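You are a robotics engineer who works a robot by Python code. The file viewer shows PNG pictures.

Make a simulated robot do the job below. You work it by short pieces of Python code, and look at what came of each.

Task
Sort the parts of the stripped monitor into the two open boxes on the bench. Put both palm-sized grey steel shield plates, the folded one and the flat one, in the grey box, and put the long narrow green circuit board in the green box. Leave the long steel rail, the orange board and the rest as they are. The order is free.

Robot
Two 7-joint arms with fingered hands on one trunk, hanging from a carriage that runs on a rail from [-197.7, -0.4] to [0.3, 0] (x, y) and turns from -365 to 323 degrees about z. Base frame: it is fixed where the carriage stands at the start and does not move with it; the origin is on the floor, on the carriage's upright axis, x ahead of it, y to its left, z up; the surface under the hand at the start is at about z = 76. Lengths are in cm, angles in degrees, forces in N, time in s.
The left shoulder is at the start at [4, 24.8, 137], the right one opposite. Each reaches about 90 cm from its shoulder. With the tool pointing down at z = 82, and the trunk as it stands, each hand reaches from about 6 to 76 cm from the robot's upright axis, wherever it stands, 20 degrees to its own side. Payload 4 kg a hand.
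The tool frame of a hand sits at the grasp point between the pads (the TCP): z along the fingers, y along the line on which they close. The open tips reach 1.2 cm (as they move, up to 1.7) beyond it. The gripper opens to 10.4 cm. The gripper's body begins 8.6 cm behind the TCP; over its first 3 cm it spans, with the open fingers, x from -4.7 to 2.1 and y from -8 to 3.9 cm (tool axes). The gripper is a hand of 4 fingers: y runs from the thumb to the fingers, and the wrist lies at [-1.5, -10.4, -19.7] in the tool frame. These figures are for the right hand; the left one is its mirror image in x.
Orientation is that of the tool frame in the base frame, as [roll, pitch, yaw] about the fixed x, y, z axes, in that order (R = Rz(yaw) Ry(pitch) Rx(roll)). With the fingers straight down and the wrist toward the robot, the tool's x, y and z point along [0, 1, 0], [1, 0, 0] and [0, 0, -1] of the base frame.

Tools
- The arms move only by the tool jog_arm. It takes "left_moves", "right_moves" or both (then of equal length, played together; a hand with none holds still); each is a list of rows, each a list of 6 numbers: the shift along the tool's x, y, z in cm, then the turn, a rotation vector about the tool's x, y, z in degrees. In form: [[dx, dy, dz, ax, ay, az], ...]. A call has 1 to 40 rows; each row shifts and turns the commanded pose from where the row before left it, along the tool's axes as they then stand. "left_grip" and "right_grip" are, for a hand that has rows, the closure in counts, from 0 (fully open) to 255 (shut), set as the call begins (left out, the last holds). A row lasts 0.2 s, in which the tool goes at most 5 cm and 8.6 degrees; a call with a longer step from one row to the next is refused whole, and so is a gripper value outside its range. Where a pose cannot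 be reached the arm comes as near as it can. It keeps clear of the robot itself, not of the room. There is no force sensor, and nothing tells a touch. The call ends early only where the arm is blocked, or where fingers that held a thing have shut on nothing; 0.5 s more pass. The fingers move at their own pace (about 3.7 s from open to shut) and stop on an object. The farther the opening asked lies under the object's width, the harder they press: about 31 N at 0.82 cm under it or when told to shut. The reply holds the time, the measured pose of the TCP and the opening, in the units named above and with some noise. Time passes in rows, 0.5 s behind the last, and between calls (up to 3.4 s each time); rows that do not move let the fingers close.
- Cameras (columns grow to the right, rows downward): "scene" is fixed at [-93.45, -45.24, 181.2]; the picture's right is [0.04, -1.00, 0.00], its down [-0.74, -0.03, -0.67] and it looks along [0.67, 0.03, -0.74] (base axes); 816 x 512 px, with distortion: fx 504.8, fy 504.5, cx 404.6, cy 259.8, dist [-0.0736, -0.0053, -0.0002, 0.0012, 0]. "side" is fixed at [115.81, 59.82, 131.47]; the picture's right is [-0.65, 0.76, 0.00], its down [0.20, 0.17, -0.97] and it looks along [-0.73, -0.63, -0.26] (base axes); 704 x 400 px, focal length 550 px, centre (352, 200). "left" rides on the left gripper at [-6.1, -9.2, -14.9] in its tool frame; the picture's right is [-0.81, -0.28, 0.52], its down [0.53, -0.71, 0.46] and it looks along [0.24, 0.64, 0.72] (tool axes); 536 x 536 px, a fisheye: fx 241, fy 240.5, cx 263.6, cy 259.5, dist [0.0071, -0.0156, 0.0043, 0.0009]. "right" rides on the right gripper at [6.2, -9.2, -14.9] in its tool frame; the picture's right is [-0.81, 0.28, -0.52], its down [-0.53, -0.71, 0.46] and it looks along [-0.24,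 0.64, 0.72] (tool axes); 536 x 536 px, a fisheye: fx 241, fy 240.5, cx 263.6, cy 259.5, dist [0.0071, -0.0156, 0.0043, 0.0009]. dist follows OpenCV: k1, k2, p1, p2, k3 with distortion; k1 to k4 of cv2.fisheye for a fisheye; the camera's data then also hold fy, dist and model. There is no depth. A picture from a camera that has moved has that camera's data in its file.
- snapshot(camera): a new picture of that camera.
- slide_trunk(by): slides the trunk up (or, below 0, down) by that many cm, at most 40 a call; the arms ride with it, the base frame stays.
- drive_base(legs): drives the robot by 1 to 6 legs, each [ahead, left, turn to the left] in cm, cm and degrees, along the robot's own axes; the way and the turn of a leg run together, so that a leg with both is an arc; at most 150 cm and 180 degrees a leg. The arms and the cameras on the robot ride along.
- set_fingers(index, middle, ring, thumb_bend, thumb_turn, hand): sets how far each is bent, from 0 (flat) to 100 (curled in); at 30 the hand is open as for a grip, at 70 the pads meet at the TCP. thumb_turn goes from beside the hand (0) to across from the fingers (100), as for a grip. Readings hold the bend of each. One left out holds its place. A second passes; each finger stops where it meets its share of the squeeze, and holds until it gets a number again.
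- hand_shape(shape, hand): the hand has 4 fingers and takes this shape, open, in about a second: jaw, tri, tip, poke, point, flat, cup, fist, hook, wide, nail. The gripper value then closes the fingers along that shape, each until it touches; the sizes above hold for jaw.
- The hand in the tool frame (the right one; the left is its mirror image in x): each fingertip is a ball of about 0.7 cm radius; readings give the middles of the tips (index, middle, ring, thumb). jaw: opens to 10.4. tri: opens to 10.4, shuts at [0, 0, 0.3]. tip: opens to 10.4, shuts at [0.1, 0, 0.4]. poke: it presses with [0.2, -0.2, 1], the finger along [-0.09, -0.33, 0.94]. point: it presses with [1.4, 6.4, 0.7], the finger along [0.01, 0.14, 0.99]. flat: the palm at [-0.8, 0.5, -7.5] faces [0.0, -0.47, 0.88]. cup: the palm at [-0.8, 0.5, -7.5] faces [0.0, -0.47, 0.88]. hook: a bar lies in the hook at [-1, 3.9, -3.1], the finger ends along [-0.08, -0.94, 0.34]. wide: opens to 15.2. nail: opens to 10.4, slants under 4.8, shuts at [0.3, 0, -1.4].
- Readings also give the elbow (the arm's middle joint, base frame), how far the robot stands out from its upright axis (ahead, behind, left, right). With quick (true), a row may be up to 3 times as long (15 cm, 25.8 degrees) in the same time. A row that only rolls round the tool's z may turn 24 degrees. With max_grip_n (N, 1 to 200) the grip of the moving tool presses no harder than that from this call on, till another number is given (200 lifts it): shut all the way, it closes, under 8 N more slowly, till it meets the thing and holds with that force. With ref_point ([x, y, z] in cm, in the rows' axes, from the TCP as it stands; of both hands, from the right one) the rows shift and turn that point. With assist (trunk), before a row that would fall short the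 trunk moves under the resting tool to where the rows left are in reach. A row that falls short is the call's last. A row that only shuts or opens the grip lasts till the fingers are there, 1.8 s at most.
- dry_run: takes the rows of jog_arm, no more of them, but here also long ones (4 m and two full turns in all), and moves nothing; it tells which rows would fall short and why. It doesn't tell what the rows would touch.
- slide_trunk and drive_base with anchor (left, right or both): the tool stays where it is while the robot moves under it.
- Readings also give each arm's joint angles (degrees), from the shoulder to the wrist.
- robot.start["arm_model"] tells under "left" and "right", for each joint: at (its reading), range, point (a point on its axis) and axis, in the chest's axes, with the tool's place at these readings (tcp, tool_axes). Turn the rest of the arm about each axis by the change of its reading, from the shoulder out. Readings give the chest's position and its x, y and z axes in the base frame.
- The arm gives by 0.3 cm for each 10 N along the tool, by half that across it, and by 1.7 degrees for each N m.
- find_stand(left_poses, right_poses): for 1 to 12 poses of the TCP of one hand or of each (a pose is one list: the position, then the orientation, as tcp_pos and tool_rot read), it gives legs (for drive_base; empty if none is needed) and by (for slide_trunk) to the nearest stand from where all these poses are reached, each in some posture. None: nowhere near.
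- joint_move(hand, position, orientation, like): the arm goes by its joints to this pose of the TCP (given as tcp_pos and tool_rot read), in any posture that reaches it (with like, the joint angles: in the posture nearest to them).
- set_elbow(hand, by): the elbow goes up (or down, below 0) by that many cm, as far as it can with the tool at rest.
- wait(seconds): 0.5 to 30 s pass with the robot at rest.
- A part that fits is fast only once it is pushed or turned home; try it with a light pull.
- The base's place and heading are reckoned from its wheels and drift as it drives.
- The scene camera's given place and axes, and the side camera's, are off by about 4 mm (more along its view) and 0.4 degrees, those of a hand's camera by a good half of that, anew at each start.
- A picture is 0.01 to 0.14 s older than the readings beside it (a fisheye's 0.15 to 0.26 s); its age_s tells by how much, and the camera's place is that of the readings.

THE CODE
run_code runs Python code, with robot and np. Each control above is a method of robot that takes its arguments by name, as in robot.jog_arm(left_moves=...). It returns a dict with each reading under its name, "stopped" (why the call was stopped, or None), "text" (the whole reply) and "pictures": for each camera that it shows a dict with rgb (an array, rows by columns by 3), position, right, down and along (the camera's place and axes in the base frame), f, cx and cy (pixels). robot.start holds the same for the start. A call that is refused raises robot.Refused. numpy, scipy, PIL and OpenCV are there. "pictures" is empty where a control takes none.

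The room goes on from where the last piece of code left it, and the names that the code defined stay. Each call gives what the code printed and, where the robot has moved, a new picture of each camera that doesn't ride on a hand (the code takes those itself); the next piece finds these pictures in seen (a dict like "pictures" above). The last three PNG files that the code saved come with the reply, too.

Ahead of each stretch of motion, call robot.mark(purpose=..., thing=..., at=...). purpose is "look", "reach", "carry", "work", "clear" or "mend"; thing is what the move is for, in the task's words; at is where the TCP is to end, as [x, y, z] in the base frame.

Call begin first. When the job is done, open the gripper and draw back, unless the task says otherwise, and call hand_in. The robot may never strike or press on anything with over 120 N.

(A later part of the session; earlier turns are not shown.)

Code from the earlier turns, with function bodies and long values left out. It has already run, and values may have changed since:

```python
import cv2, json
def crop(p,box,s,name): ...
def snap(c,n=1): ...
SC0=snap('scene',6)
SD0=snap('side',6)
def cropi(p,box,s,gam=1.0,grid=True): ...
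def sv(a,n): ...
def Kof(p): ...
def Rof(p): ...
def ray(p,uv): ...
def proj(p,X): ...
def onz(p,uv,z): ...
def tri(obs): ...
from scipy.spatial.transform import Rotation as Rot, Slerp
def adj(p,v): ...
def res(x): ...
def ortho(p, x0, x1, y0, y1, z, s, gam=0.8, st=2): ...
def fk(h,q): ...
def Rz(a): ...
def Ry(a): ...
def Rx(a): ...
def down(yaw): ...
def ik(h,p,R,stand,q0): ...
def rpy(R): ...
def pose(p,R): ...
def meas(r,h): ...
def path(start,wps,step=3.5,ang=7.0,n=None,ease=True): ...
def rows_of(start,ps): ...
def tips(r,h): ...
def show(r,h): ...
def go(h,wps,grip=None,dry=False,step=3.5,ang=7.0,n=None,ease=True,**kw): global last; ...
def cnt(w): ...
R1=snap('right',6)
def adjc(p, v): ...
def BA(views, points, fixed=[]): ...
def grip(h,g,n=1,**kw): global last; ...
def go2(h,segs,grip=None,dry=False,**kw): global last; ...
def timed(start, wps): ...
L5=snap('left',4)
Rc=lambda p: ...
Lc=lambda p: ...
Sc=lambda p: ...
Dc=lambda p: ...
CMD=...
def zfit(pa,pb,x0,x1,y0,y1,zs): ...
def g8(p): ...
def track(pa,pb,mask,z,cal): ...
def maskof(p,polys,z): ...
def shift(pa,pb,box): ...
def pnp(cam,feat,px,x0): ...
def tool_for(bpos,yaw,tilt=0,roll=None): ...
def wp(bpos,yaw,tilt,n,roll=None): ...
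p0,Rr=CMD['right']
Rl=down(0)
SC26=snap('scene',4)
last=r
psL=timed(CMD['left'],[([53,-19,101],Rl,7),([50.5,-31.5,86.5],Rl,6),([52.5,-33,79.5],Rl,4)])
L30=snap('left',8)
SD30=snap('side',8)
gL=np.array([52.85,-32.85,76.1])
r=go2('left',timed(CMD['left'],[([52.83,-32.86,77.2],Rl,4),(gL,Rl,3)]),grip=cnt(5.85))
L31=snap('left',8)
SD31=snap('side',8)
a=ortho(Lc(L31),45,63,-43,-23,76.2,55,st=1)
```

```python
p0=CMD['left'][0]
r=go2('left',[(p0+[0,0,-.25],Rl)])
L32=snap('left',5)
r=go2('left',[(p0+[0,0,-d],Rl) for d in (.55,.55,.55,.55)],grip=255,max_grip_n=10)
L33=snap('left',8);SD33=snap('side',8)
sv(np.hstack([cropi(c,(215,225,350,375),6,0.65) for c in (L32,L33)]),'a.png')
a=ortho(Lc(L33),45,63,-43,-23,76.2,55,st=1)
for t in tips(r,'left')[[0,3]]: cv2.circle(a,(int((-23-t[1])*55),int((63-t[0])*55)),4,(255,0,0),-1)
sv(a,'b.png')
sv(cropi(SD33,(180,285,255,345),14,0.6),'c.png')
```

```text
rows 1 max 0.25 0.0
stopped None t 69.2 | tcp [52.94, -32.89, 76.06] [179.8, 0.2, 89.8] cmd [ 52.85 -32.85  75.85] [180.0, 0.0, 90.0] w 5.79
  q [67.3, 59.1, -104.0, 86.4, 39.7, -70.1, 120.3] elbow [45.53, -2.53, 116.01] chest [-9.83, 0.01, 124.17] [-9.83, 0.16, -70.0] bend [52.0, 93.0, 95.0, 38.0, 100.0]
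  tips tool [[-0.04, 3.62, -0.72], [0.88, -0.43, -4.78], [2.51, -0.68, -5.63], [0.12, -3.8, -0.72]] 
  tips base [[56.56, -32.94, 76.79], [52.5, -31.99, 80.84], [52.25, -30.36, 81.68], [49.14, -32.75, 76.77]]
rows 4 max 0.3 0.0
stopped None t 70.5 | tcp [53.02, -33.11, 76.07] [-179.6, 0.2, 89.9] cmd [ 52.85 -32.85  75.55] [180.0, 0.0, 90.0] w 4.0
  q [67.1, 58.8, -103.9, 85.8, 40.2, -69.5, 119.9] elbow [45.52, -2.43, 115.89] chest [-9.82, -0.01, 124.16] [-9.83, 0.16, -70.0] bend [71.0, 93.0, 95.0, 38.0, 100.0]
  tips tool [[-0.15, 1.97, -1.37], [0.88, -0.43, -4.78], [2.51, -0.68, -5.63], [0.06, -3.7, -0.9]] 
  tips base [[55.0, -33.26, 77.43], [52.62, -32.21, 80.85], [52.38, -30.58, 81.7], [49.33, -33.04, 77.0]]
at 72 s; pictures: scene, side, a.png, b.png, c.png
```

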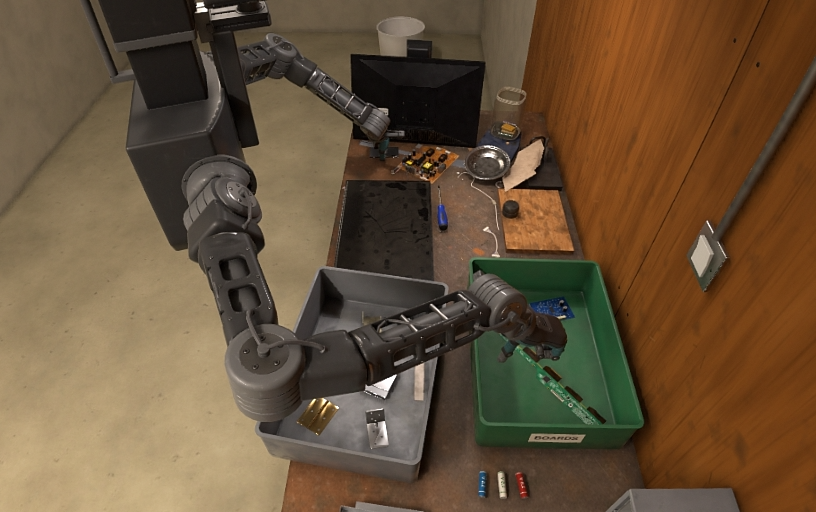

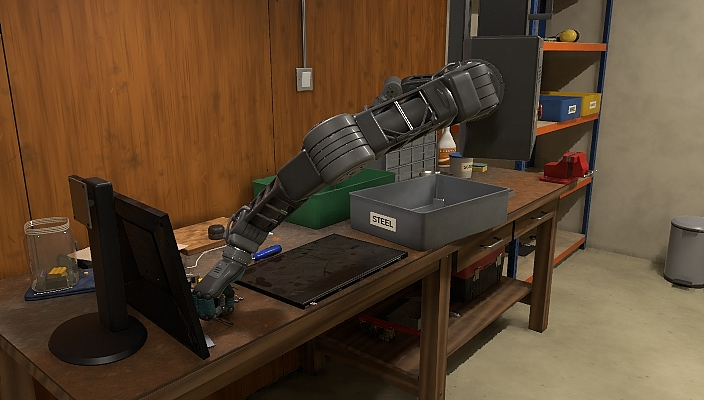

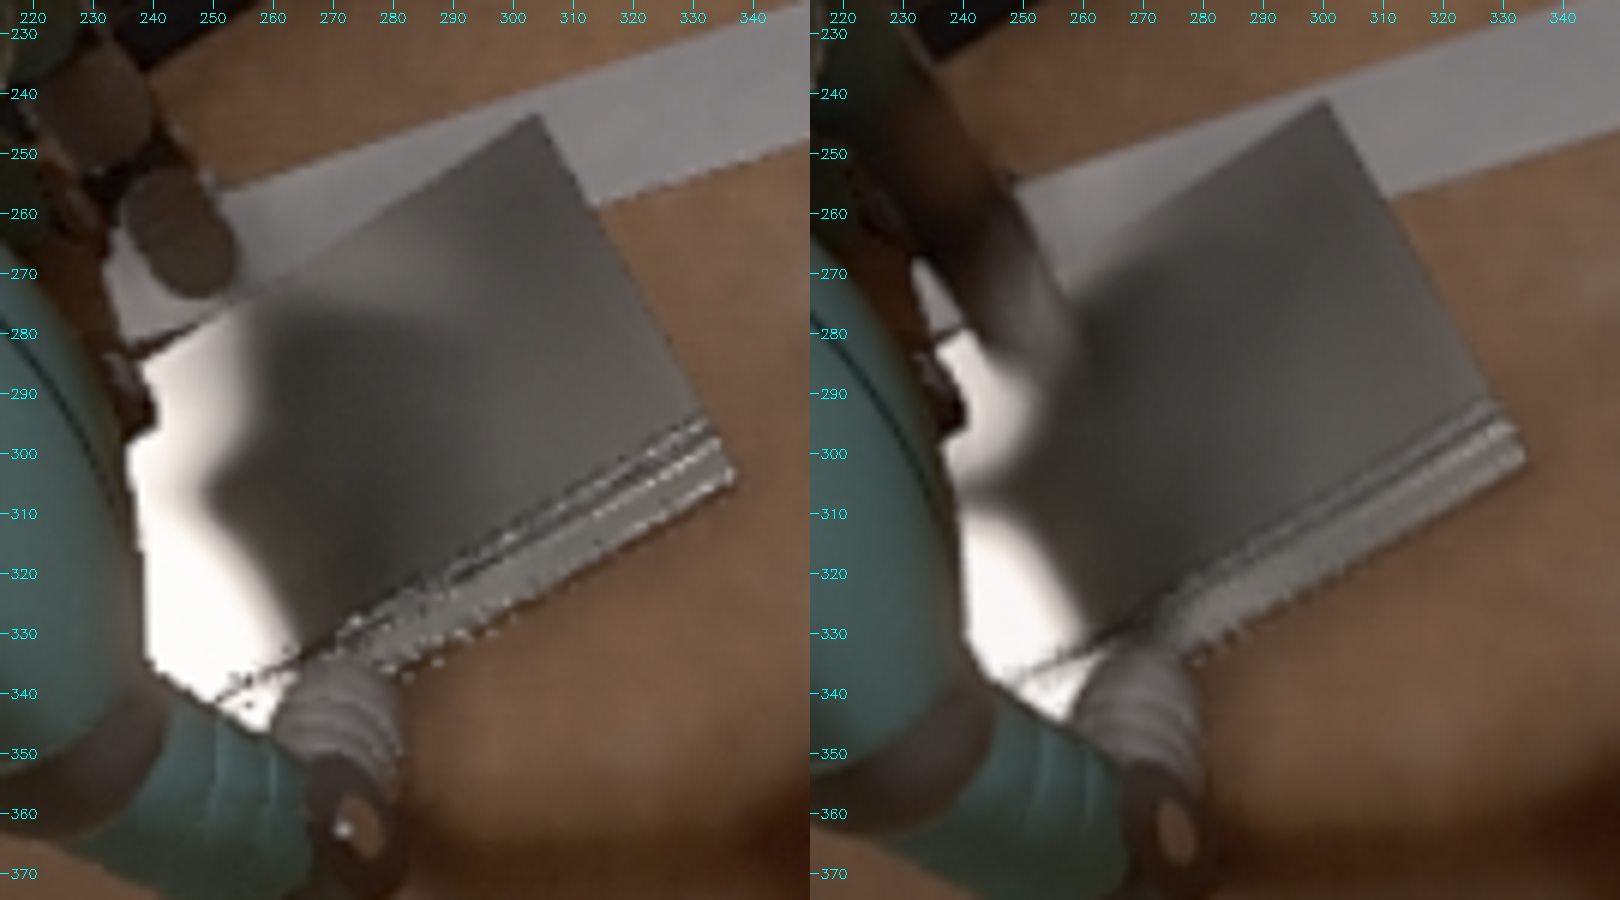

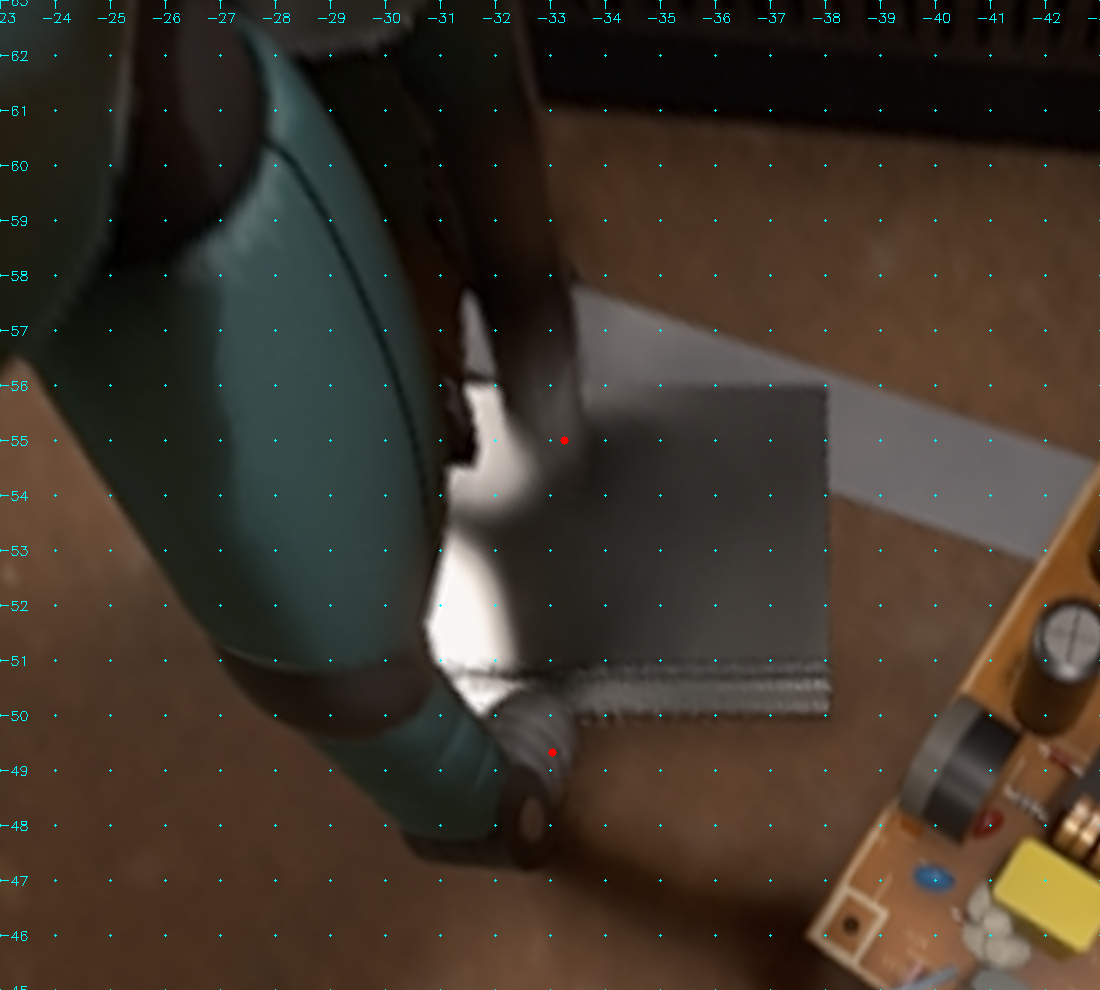

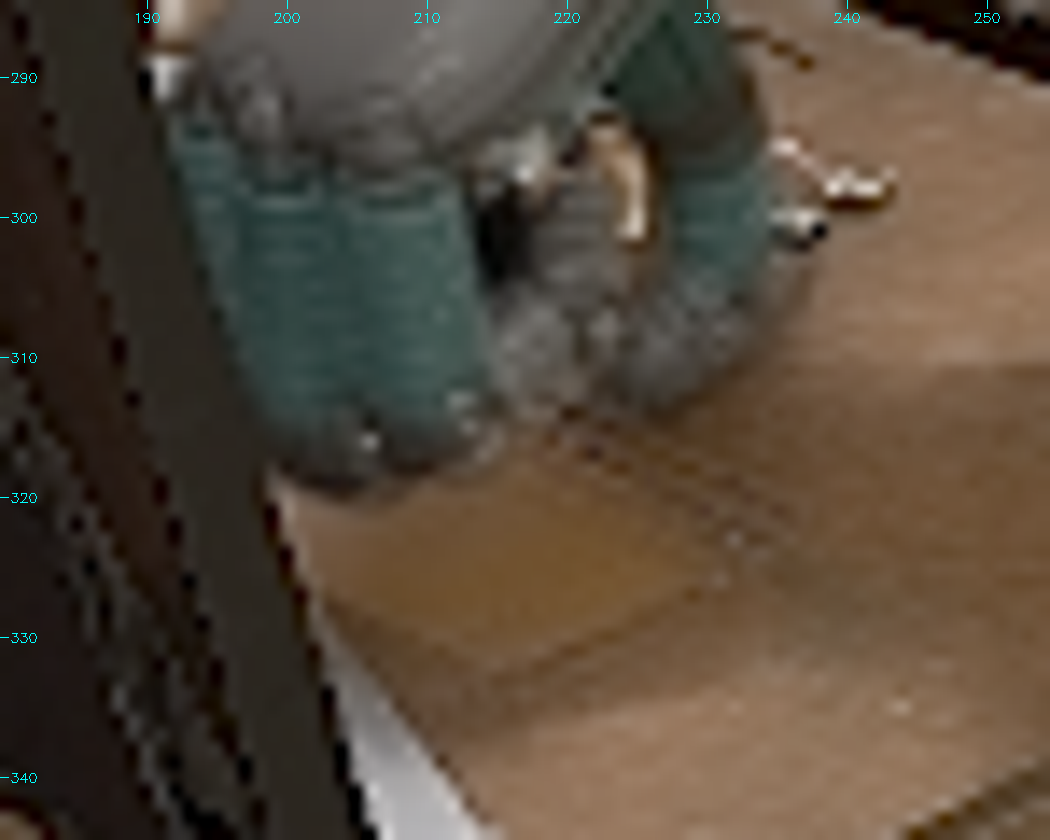

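```python
L34=snap('left',8);SD34=snap('side',8);SC34=snap('scene',8)
print(robot.dry_run(left_moves=[[0]*6])['text'],L34['position'],L33['position'],L32['position'])
sv(cropi(L34,(200,215,360,385),7,0.65),'a.png')
sv(ortho(Lc(L34),45,63,-43,-23,76.2,55,st=1),'b.png')
sv(np.vstack([cropi(SD34,(180,285,255,345),14,0.6),cropi(SC34,(350,130,425,170),14,0.6)]),'c.png')
```

```text
every row is in reach
left fingertips at the last pose, as now bent (base frame): [[53.2, -33.2, 77.0], [52.5, -31.9, 80.2], [52.2, -30.3, 81.0], [51.4, -33.1, 77.0]] [ 43.58 -39.16  90.5 ] [ 43.77 -39.29  90.94] [ 43.77 -39.17  90.98]
at 73 s; pictures: scene, side, a.png, b.png, c.png
```

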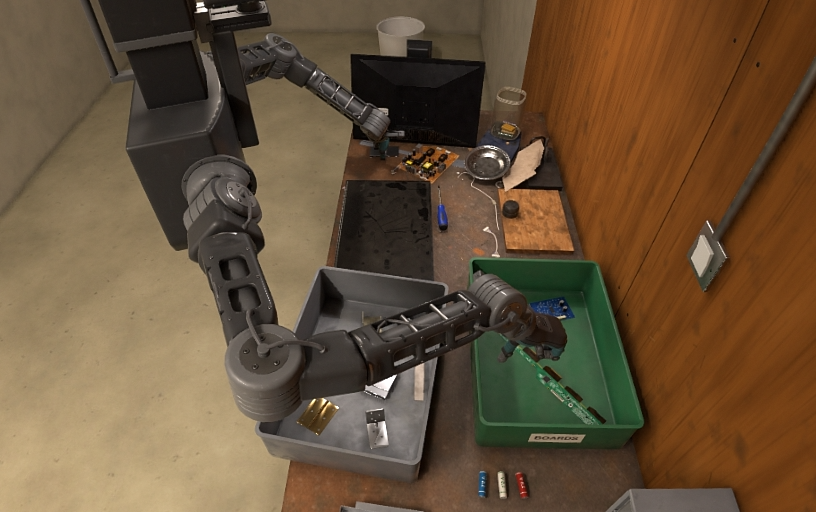

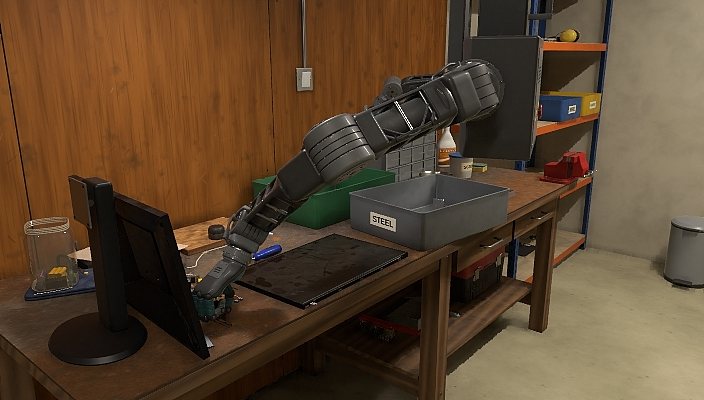

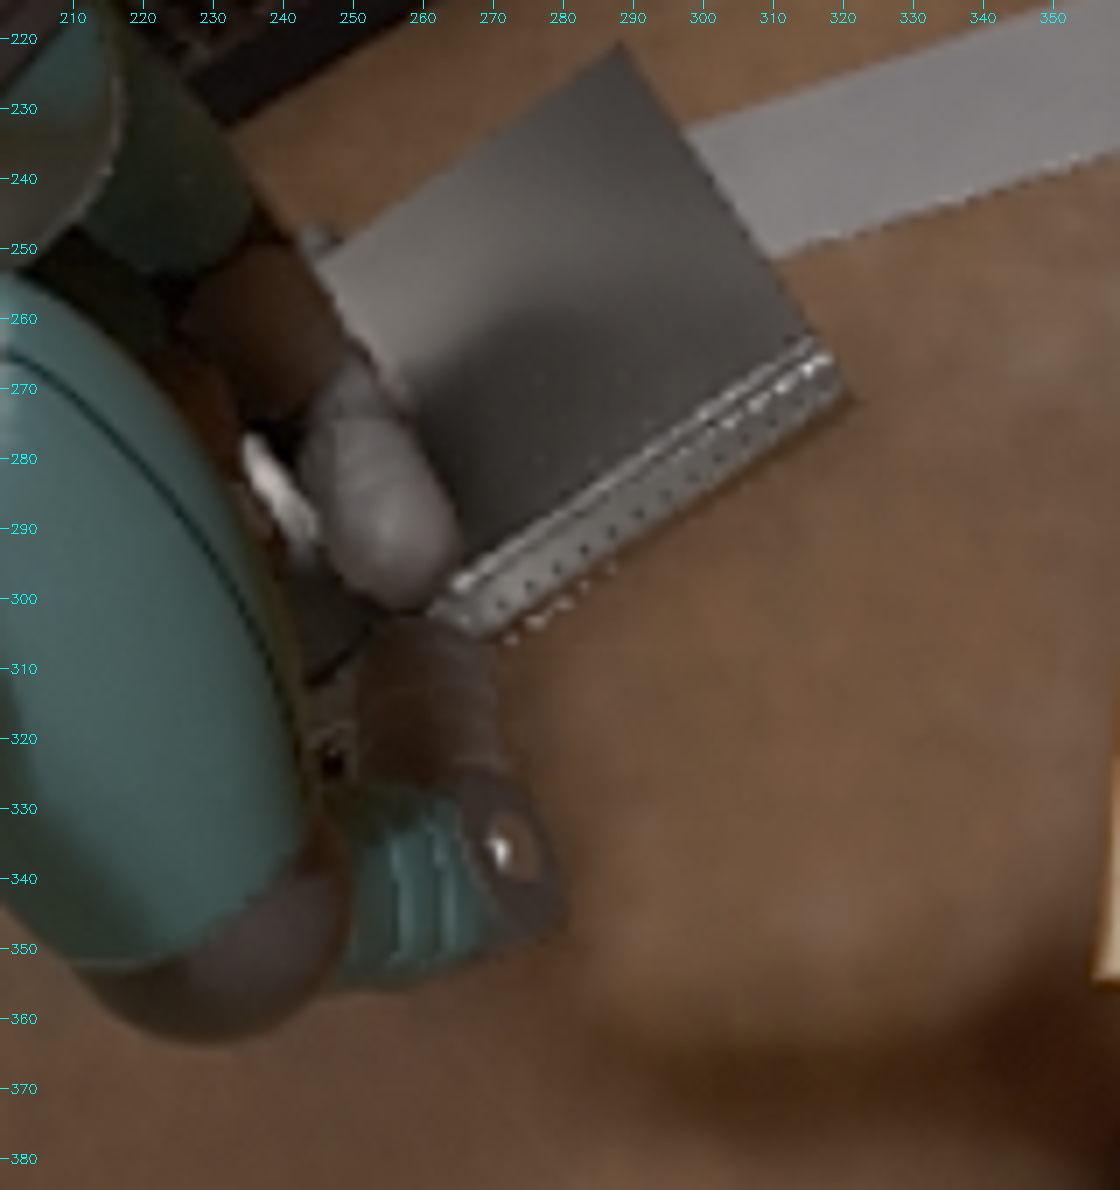

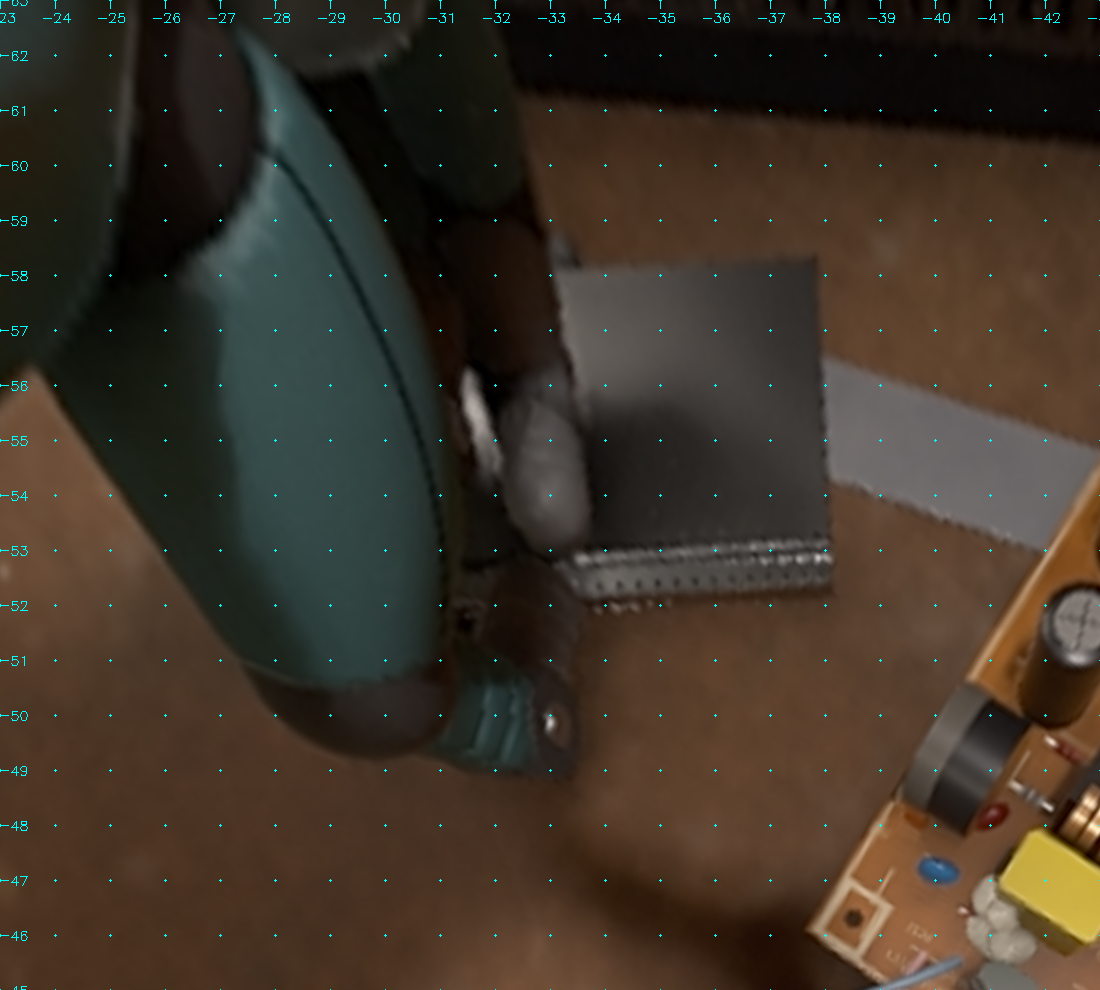

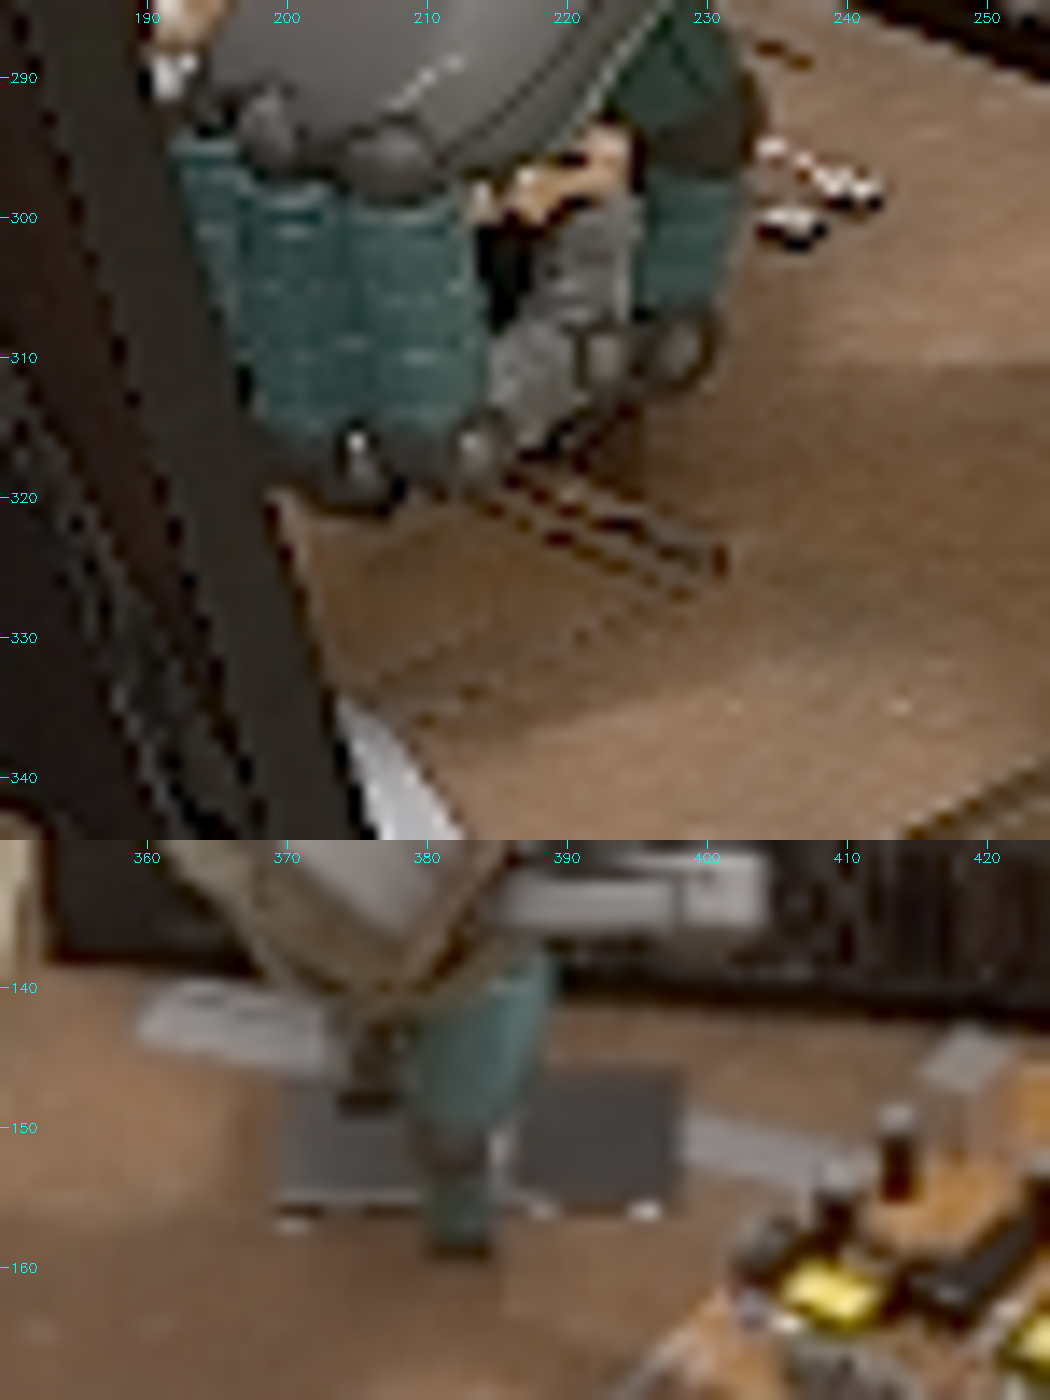

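```python
robot.mark(purpose='carry',thing='flat steel shield plate',at=[-28,-28,76.5])
p0=CMD['left'][0]
r=go2('left',[(p0+[-dx,0,d],Rl) for dx,d in ((0.02,.1),(.08,.3),(.2,.6),(.4,1.0),(.55,1.3),(.6,1.45))])
L35=snap('left',6);SD35=snap('side',8);SC35=snap('scene',6)
sv(np.hstack([cropi(c,(215,210,340,360),6,0.65) for c in (L34,L35)]),'a.png')
sv(np.vstack([cropi(SD35,(180,285,255,345),14,0.6),cropi(SC35,(350,130,425,170),14,0.6)]),'c.png')
```

```text
rows 6 max 0.45 0.0
stopped None t 74.4 | tcp [52.45, -32.81, 77.08] [179.8, 0.0, 90.0] cmd [ 52.25 -32.85  77.  ] [180.0, 0.0, 90.0] w 0.0
  q [67.7, 59.9, -103.5, 88.5, 39.6, -71.8, 120.3] elbow [45.34, -1.94, 116.44] chest [-9.86, 0.02, 124.16] [-9.83, 0.16, -70.0] bend [77.0, 99.0, 100.0, 100.0, 100.0]
  tips tool [[-0.48, 0.21, -1.5], [0.83, -0.27, -5.59], [2.57, -0.5, -6.29], [-0.2, -1.11, -1.64]] 
  tips base [[52.65, -33.29, 78.58], [52.16, -31.98, 82.67], [51.93, -30.24, 83.37], [51.33, -33.01, 78.72]]
at 74 s; pictures: scene, side, a.png, c.png
```

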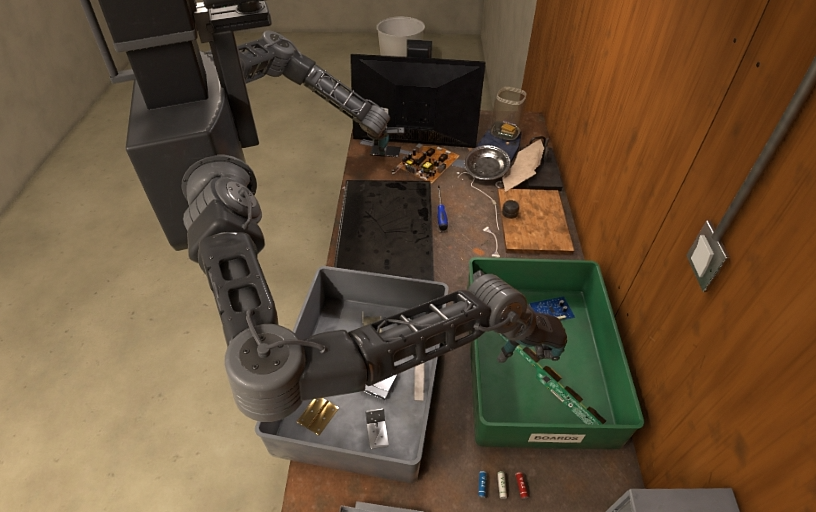

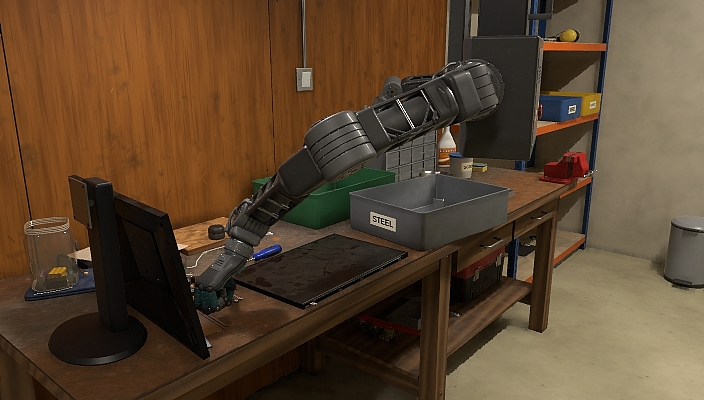

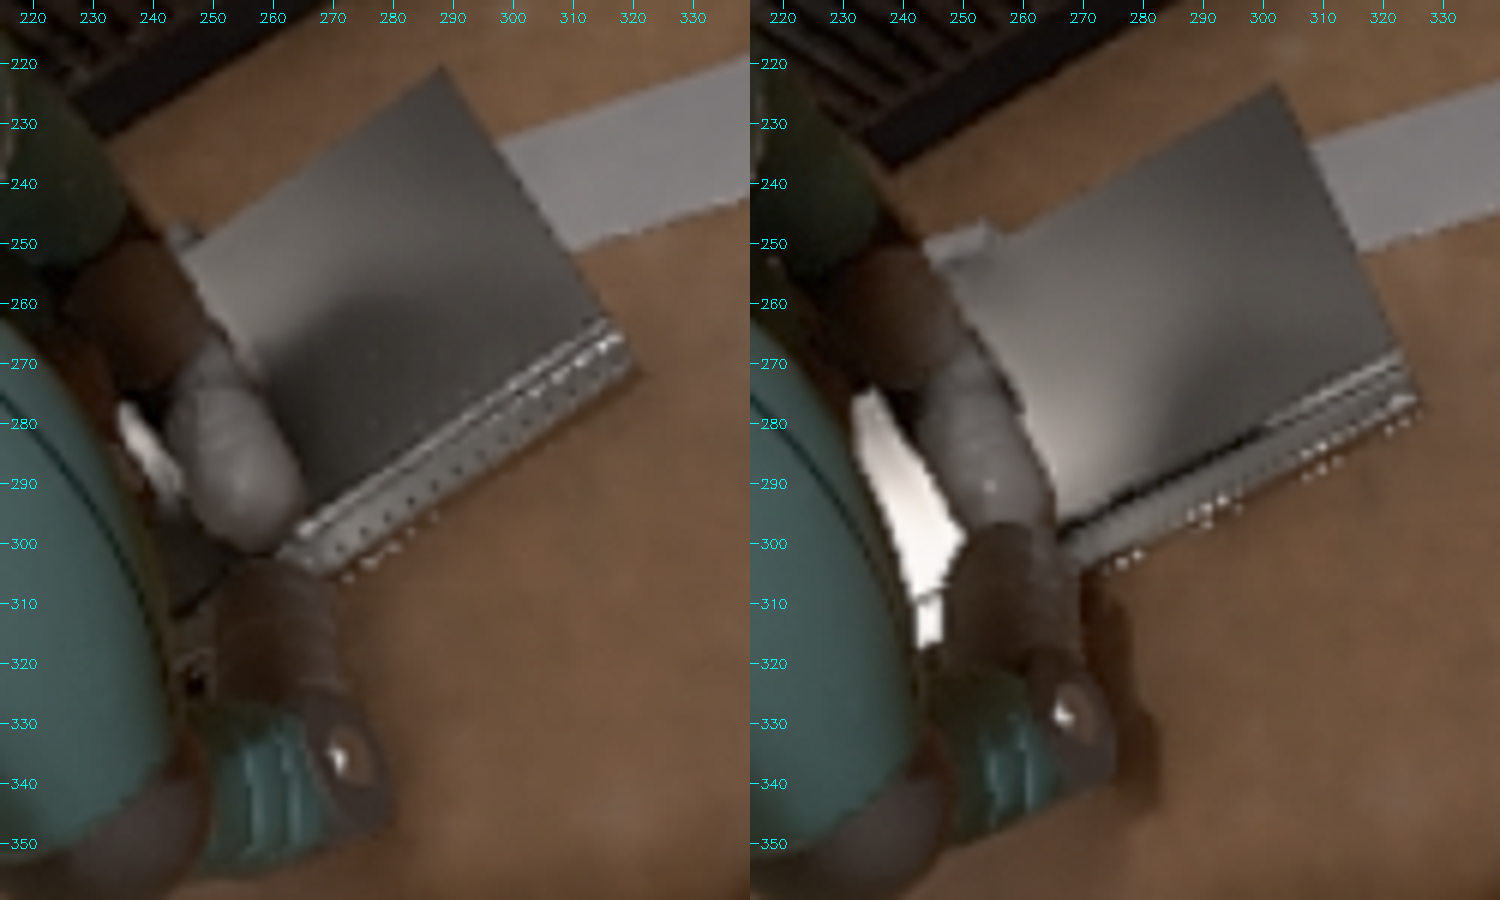

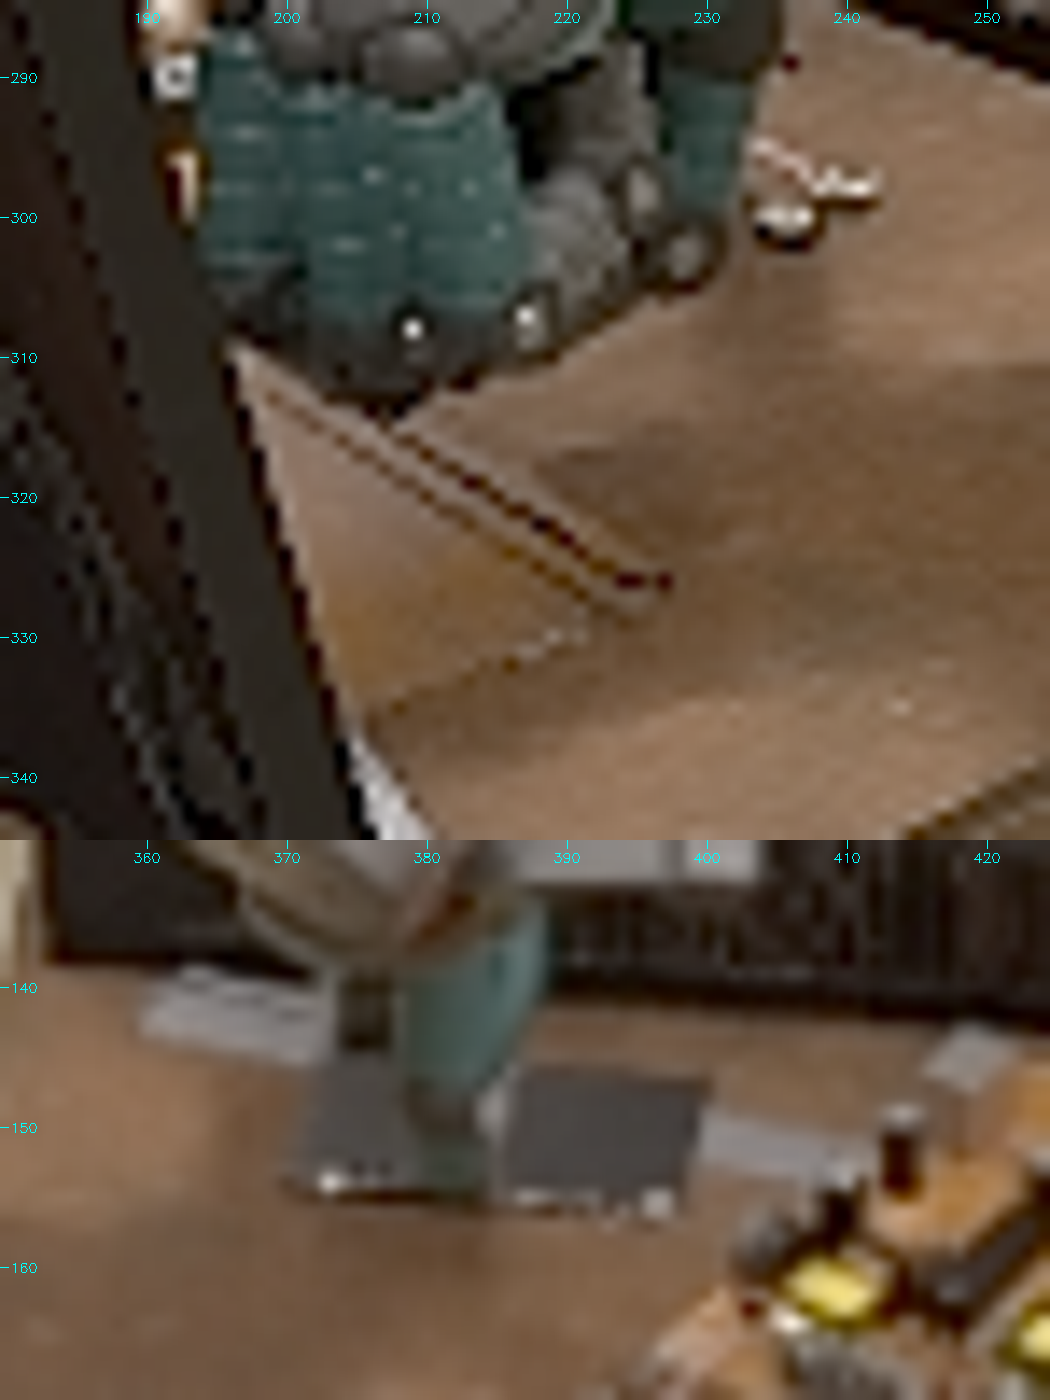

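```python
L36=snap('left',6)
sv(ortho(Lc(L36),40,64,-44,-14,76.2,40,st=1),'b.png')
sv(np.hstack([ortho(Rc(R1),42,64,-30,-14,76.05,40,st=1),ortho(Lc(L5),42,64,-30,-14,76.05,40,st=1)]),'a.png')
Rs0=np.array([[-1,0,0],[0,0,-1],[0,-1,0.]]).T
Rd=Ry(10)@down(0);print(Rd)
q=last['left_joint angles']
for psi in (-30,-15,0,15,30):
    Rs=Rz(psi)@Rs0
    ps=timed(CMD['left'],[([46,-23,78],Rd,6),([50,-12,82],Slerp([0,1],Rot.from_matrix([Rd,Rs]))(.5).as_matrix(),10),([52,-11,76.1],Rs,10),([52,-17.5,76.1],Rs,4)])
    print('psi',psi);go2('left',ps,dry=True)
    qq=q
    for p_,R_ in ps:
        o=ik('left',p_,R_,(-9.85,-69.8,124),qq);qq=o[0]
    print(o, ik('left',p_,R_,(-9.85,-69.8,124),[0,50,-60,90,-60,40,-30]))
```

```text
[[ 0.    0.98 -0.17]
 [ 1.    0.    0.  ]
 [ 0.   -0.17 -0.98]]
psi -30
rows 30 max 2.66 6.44
every row is in reach
left fingertips at the last pose, as now bent (base frame): [[53.2, -16.4, 75.9], [54.2, -12.2, 76.4], [53.0, -10.8, 76.6], [53.0, -16.2, 77.2]]
(array([  95.,   98., -144.,   90.,  161.,  -37.,   65.]), np.float64(7.11), array([ 44.,  18., 121.]), np.float64(52.4)) (array([ -27.,   58.,    2.,   69.,  -47.,   58., -111.]), np.float64(0.0), array([ 39.,  19., 107.]), np.float64(59.3))
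psi -15
rows 30 max 2.66 6.99
every row is in reach
left fingertips at the last pose, as now bent (base frame): [[53.0, -16.2, 75.9], [52.8, -11.9, 76.4], [51.3, -10.7, 76.6], [52.7, -16.0, 77.2]]
(array([  95.,  103., -144.,   97.,  161.,  -25.,   72.]), np.float64(6.79), array([ 43.,  21., 121.]), np.float64(49.5)) (array([-37.,  48.,  16.,  81., -57.,  46., -98.]), np.float64(0.0), array([ 34.,  23., 105.]), np.float64(55.5))
psi 0
rows 30 max 2.66 7.61
every row is in reach
left fingertips at the last pose, as now bent (base frame): [[52.6, -16.0, 75.9], [51.3, -11.9, 76.4], [49.6, -11.2, 76.6], [52.3, -15.9, 77.2]]
(array([  94.,  106., -144.,  104.,  161.,  -10.,   81.]), np.float64(6.79), array([ 42.,  23., 121.]), np.float64(46.5)) (array([-42.,  42.,  19.,  91., -66.,  31., -83.]), np.float64(0.0), array([ 31.,  25., 105.]), np.float64(51.8))
psi 15
rows 30 max 2.66 8.27
every row is in reach
left fingertips at the last pose, as now bent (base frame): [[52.2, -15.9, 75.9], [49.9, -12.3, 76.4], [48.0, -12.0, 76.6], [51.9, -15.9, 77.2]]
(array([  69.,   85., -141.,   99.,  104.,   37.,  161.]), np.float64(0.0), array([ 46.,  12., 120.]), np.float64(48.5)) (array([ -7.,  86., -61.,  99., -79., -31., -21.]), np.float64(0.0), array([ 45.,  15., 119.]), np.float64(48.5))
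psi 30
rows 30 max 2.66 8.97
every row is in reach
left fingertips at the last pose, as now bent (base frame): [[51.7, -15.9, 75.9], [48.6, -13.0, 76.4], [46.8, -13.3, 76.6], [51.4, -16.0, 77.2]]
(array([  68.,   81., -141.,  105.,  131.,   47.,  148.]), np.float64(0.0), array([ 47.,  11., 119.]), np.float64(46.0)) (array([ -8.,  83., -59., 105., -51., -40., -40.]), np.float64(0.0), array([ 45.,  15., 118.]), np.float64(46.0))
at 74 s; pictures: scene, side, b.png, a.png
```

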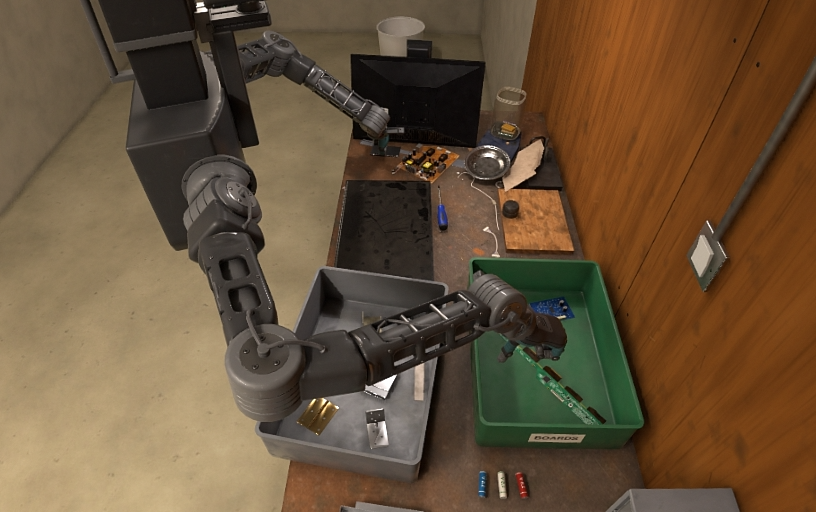

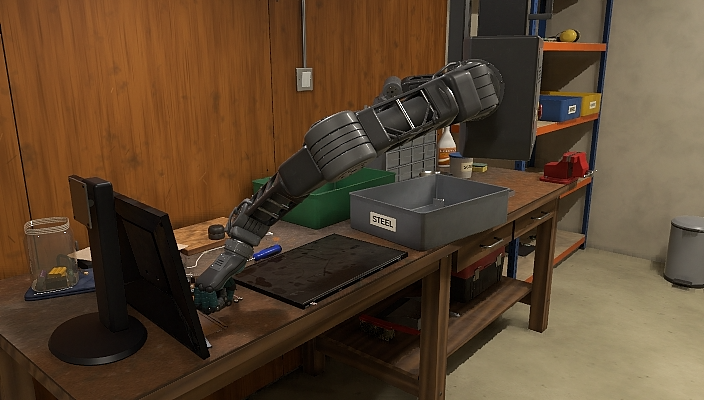

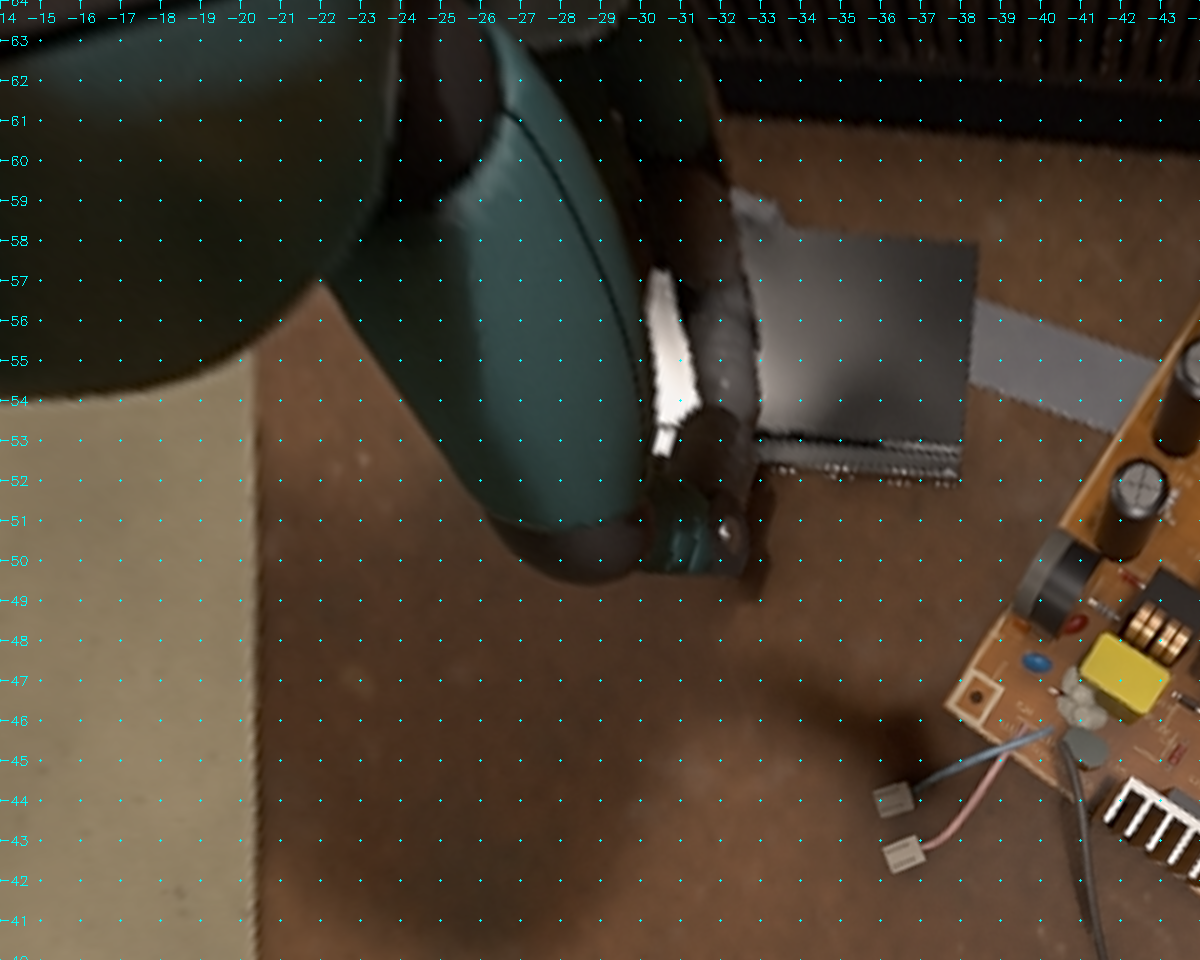

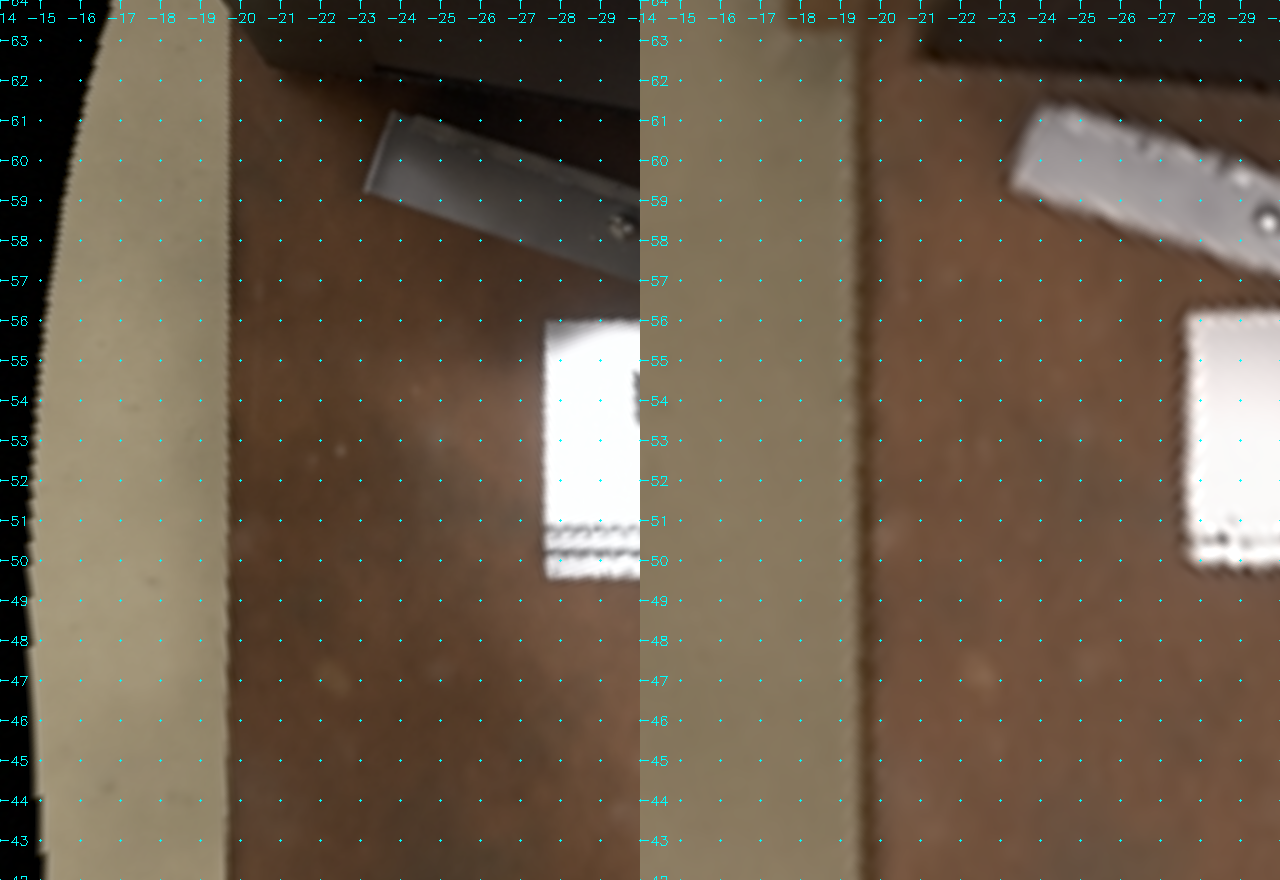

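```python
dS=np.array([48.35,-35.4,77.75])
robot.mark(purpose='mend',thing='flat steel shield plate',at=dS.tolist())
r=go2('left',timed(CMD['left'],[([51.3,-33.4,79.3],Ry(3)@Rl,3),([48.4,-35.4,80],Rd,8)]),grip=0,max_grip_n=200)
r=robot.hand_shape(shape='jaw',hand='left');last=r;show(r,'left')
L37=snap('left',6);SD37=snap('side',6)
a=ortho(Lc(L37),40,64,-44,-14,75.9,40,st=1)
for t in tips(r,'left'): cv2.circle(a,(int((-14-t[1])*40),int((64-t[0])*40)),4,(255,0,0),-1)
sv(a,'b.png');sv(cropi(SD37,(175,245,275,345),10,0.6),'c.png')
```

```text
rows 11 max 1.16 1.23
stopped None t 77.0 | tcp [48.44, -35.42, 79.92] [-170.0, 0.2, 90.0] cmd [ 48.4 -35.4  80. ] [-170.0, 0.0, 90.0] w 10.4
  q [71.4, 59.7, -100.7, 89.8, 52.1, -72.1, 114.0] elbow [46.08, -2.88, 117.44] chest [-9.86, 0.02, 124.12] [-9.83, 0.16, -70.0] bend [30.0, 93.0, 95.0, 30.0, 97.0]
  tips tool [[-0.06, 5.75, 0.19], [0.8, -0.39, -4.75], [2.49, -0.69, -5.43], [-0.06, -5.89, 0.22]] 
  tips base [[54.07, -35.48, 78.73], [48.88, -34.6, 84.66], [48.7, -32.91, 85.38], [42.6, -35.48, 80.73]]
stopped None t 77.9 | tcp [48.47, -35.4, 79.93] [-170.0, 0.3, 90.0] cmd [ 48.4 -35.4  80. ] [-170.0, 0.0, 90.0] w 9.81
  q [71.4, 59.7, -100.7, 89.8, 52.1, -72.1, 113.9] elbow [45.96, -2.85, 117.77] chest [-9.86, 0.02, 124.12] [-9.83, 0.16, -70.0] bend [32.0, 35.0, 35.0, 30.0, 97.0]
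  tips tool [[-0.6, 5.83, 0.28], [1.09, 5.27, 0.37], [2.82, 5.25, 0.25], [-0.06, -5.89, 0.22]] 
  tips base [[54.16, -36.01, 78.65], [53.6, -34.32, 78.64], [53.6, -32.59, 78.76], [42.63, -35.46, 80.74]]
at 78 s; pictures: scene, side, b.png, c.png
```

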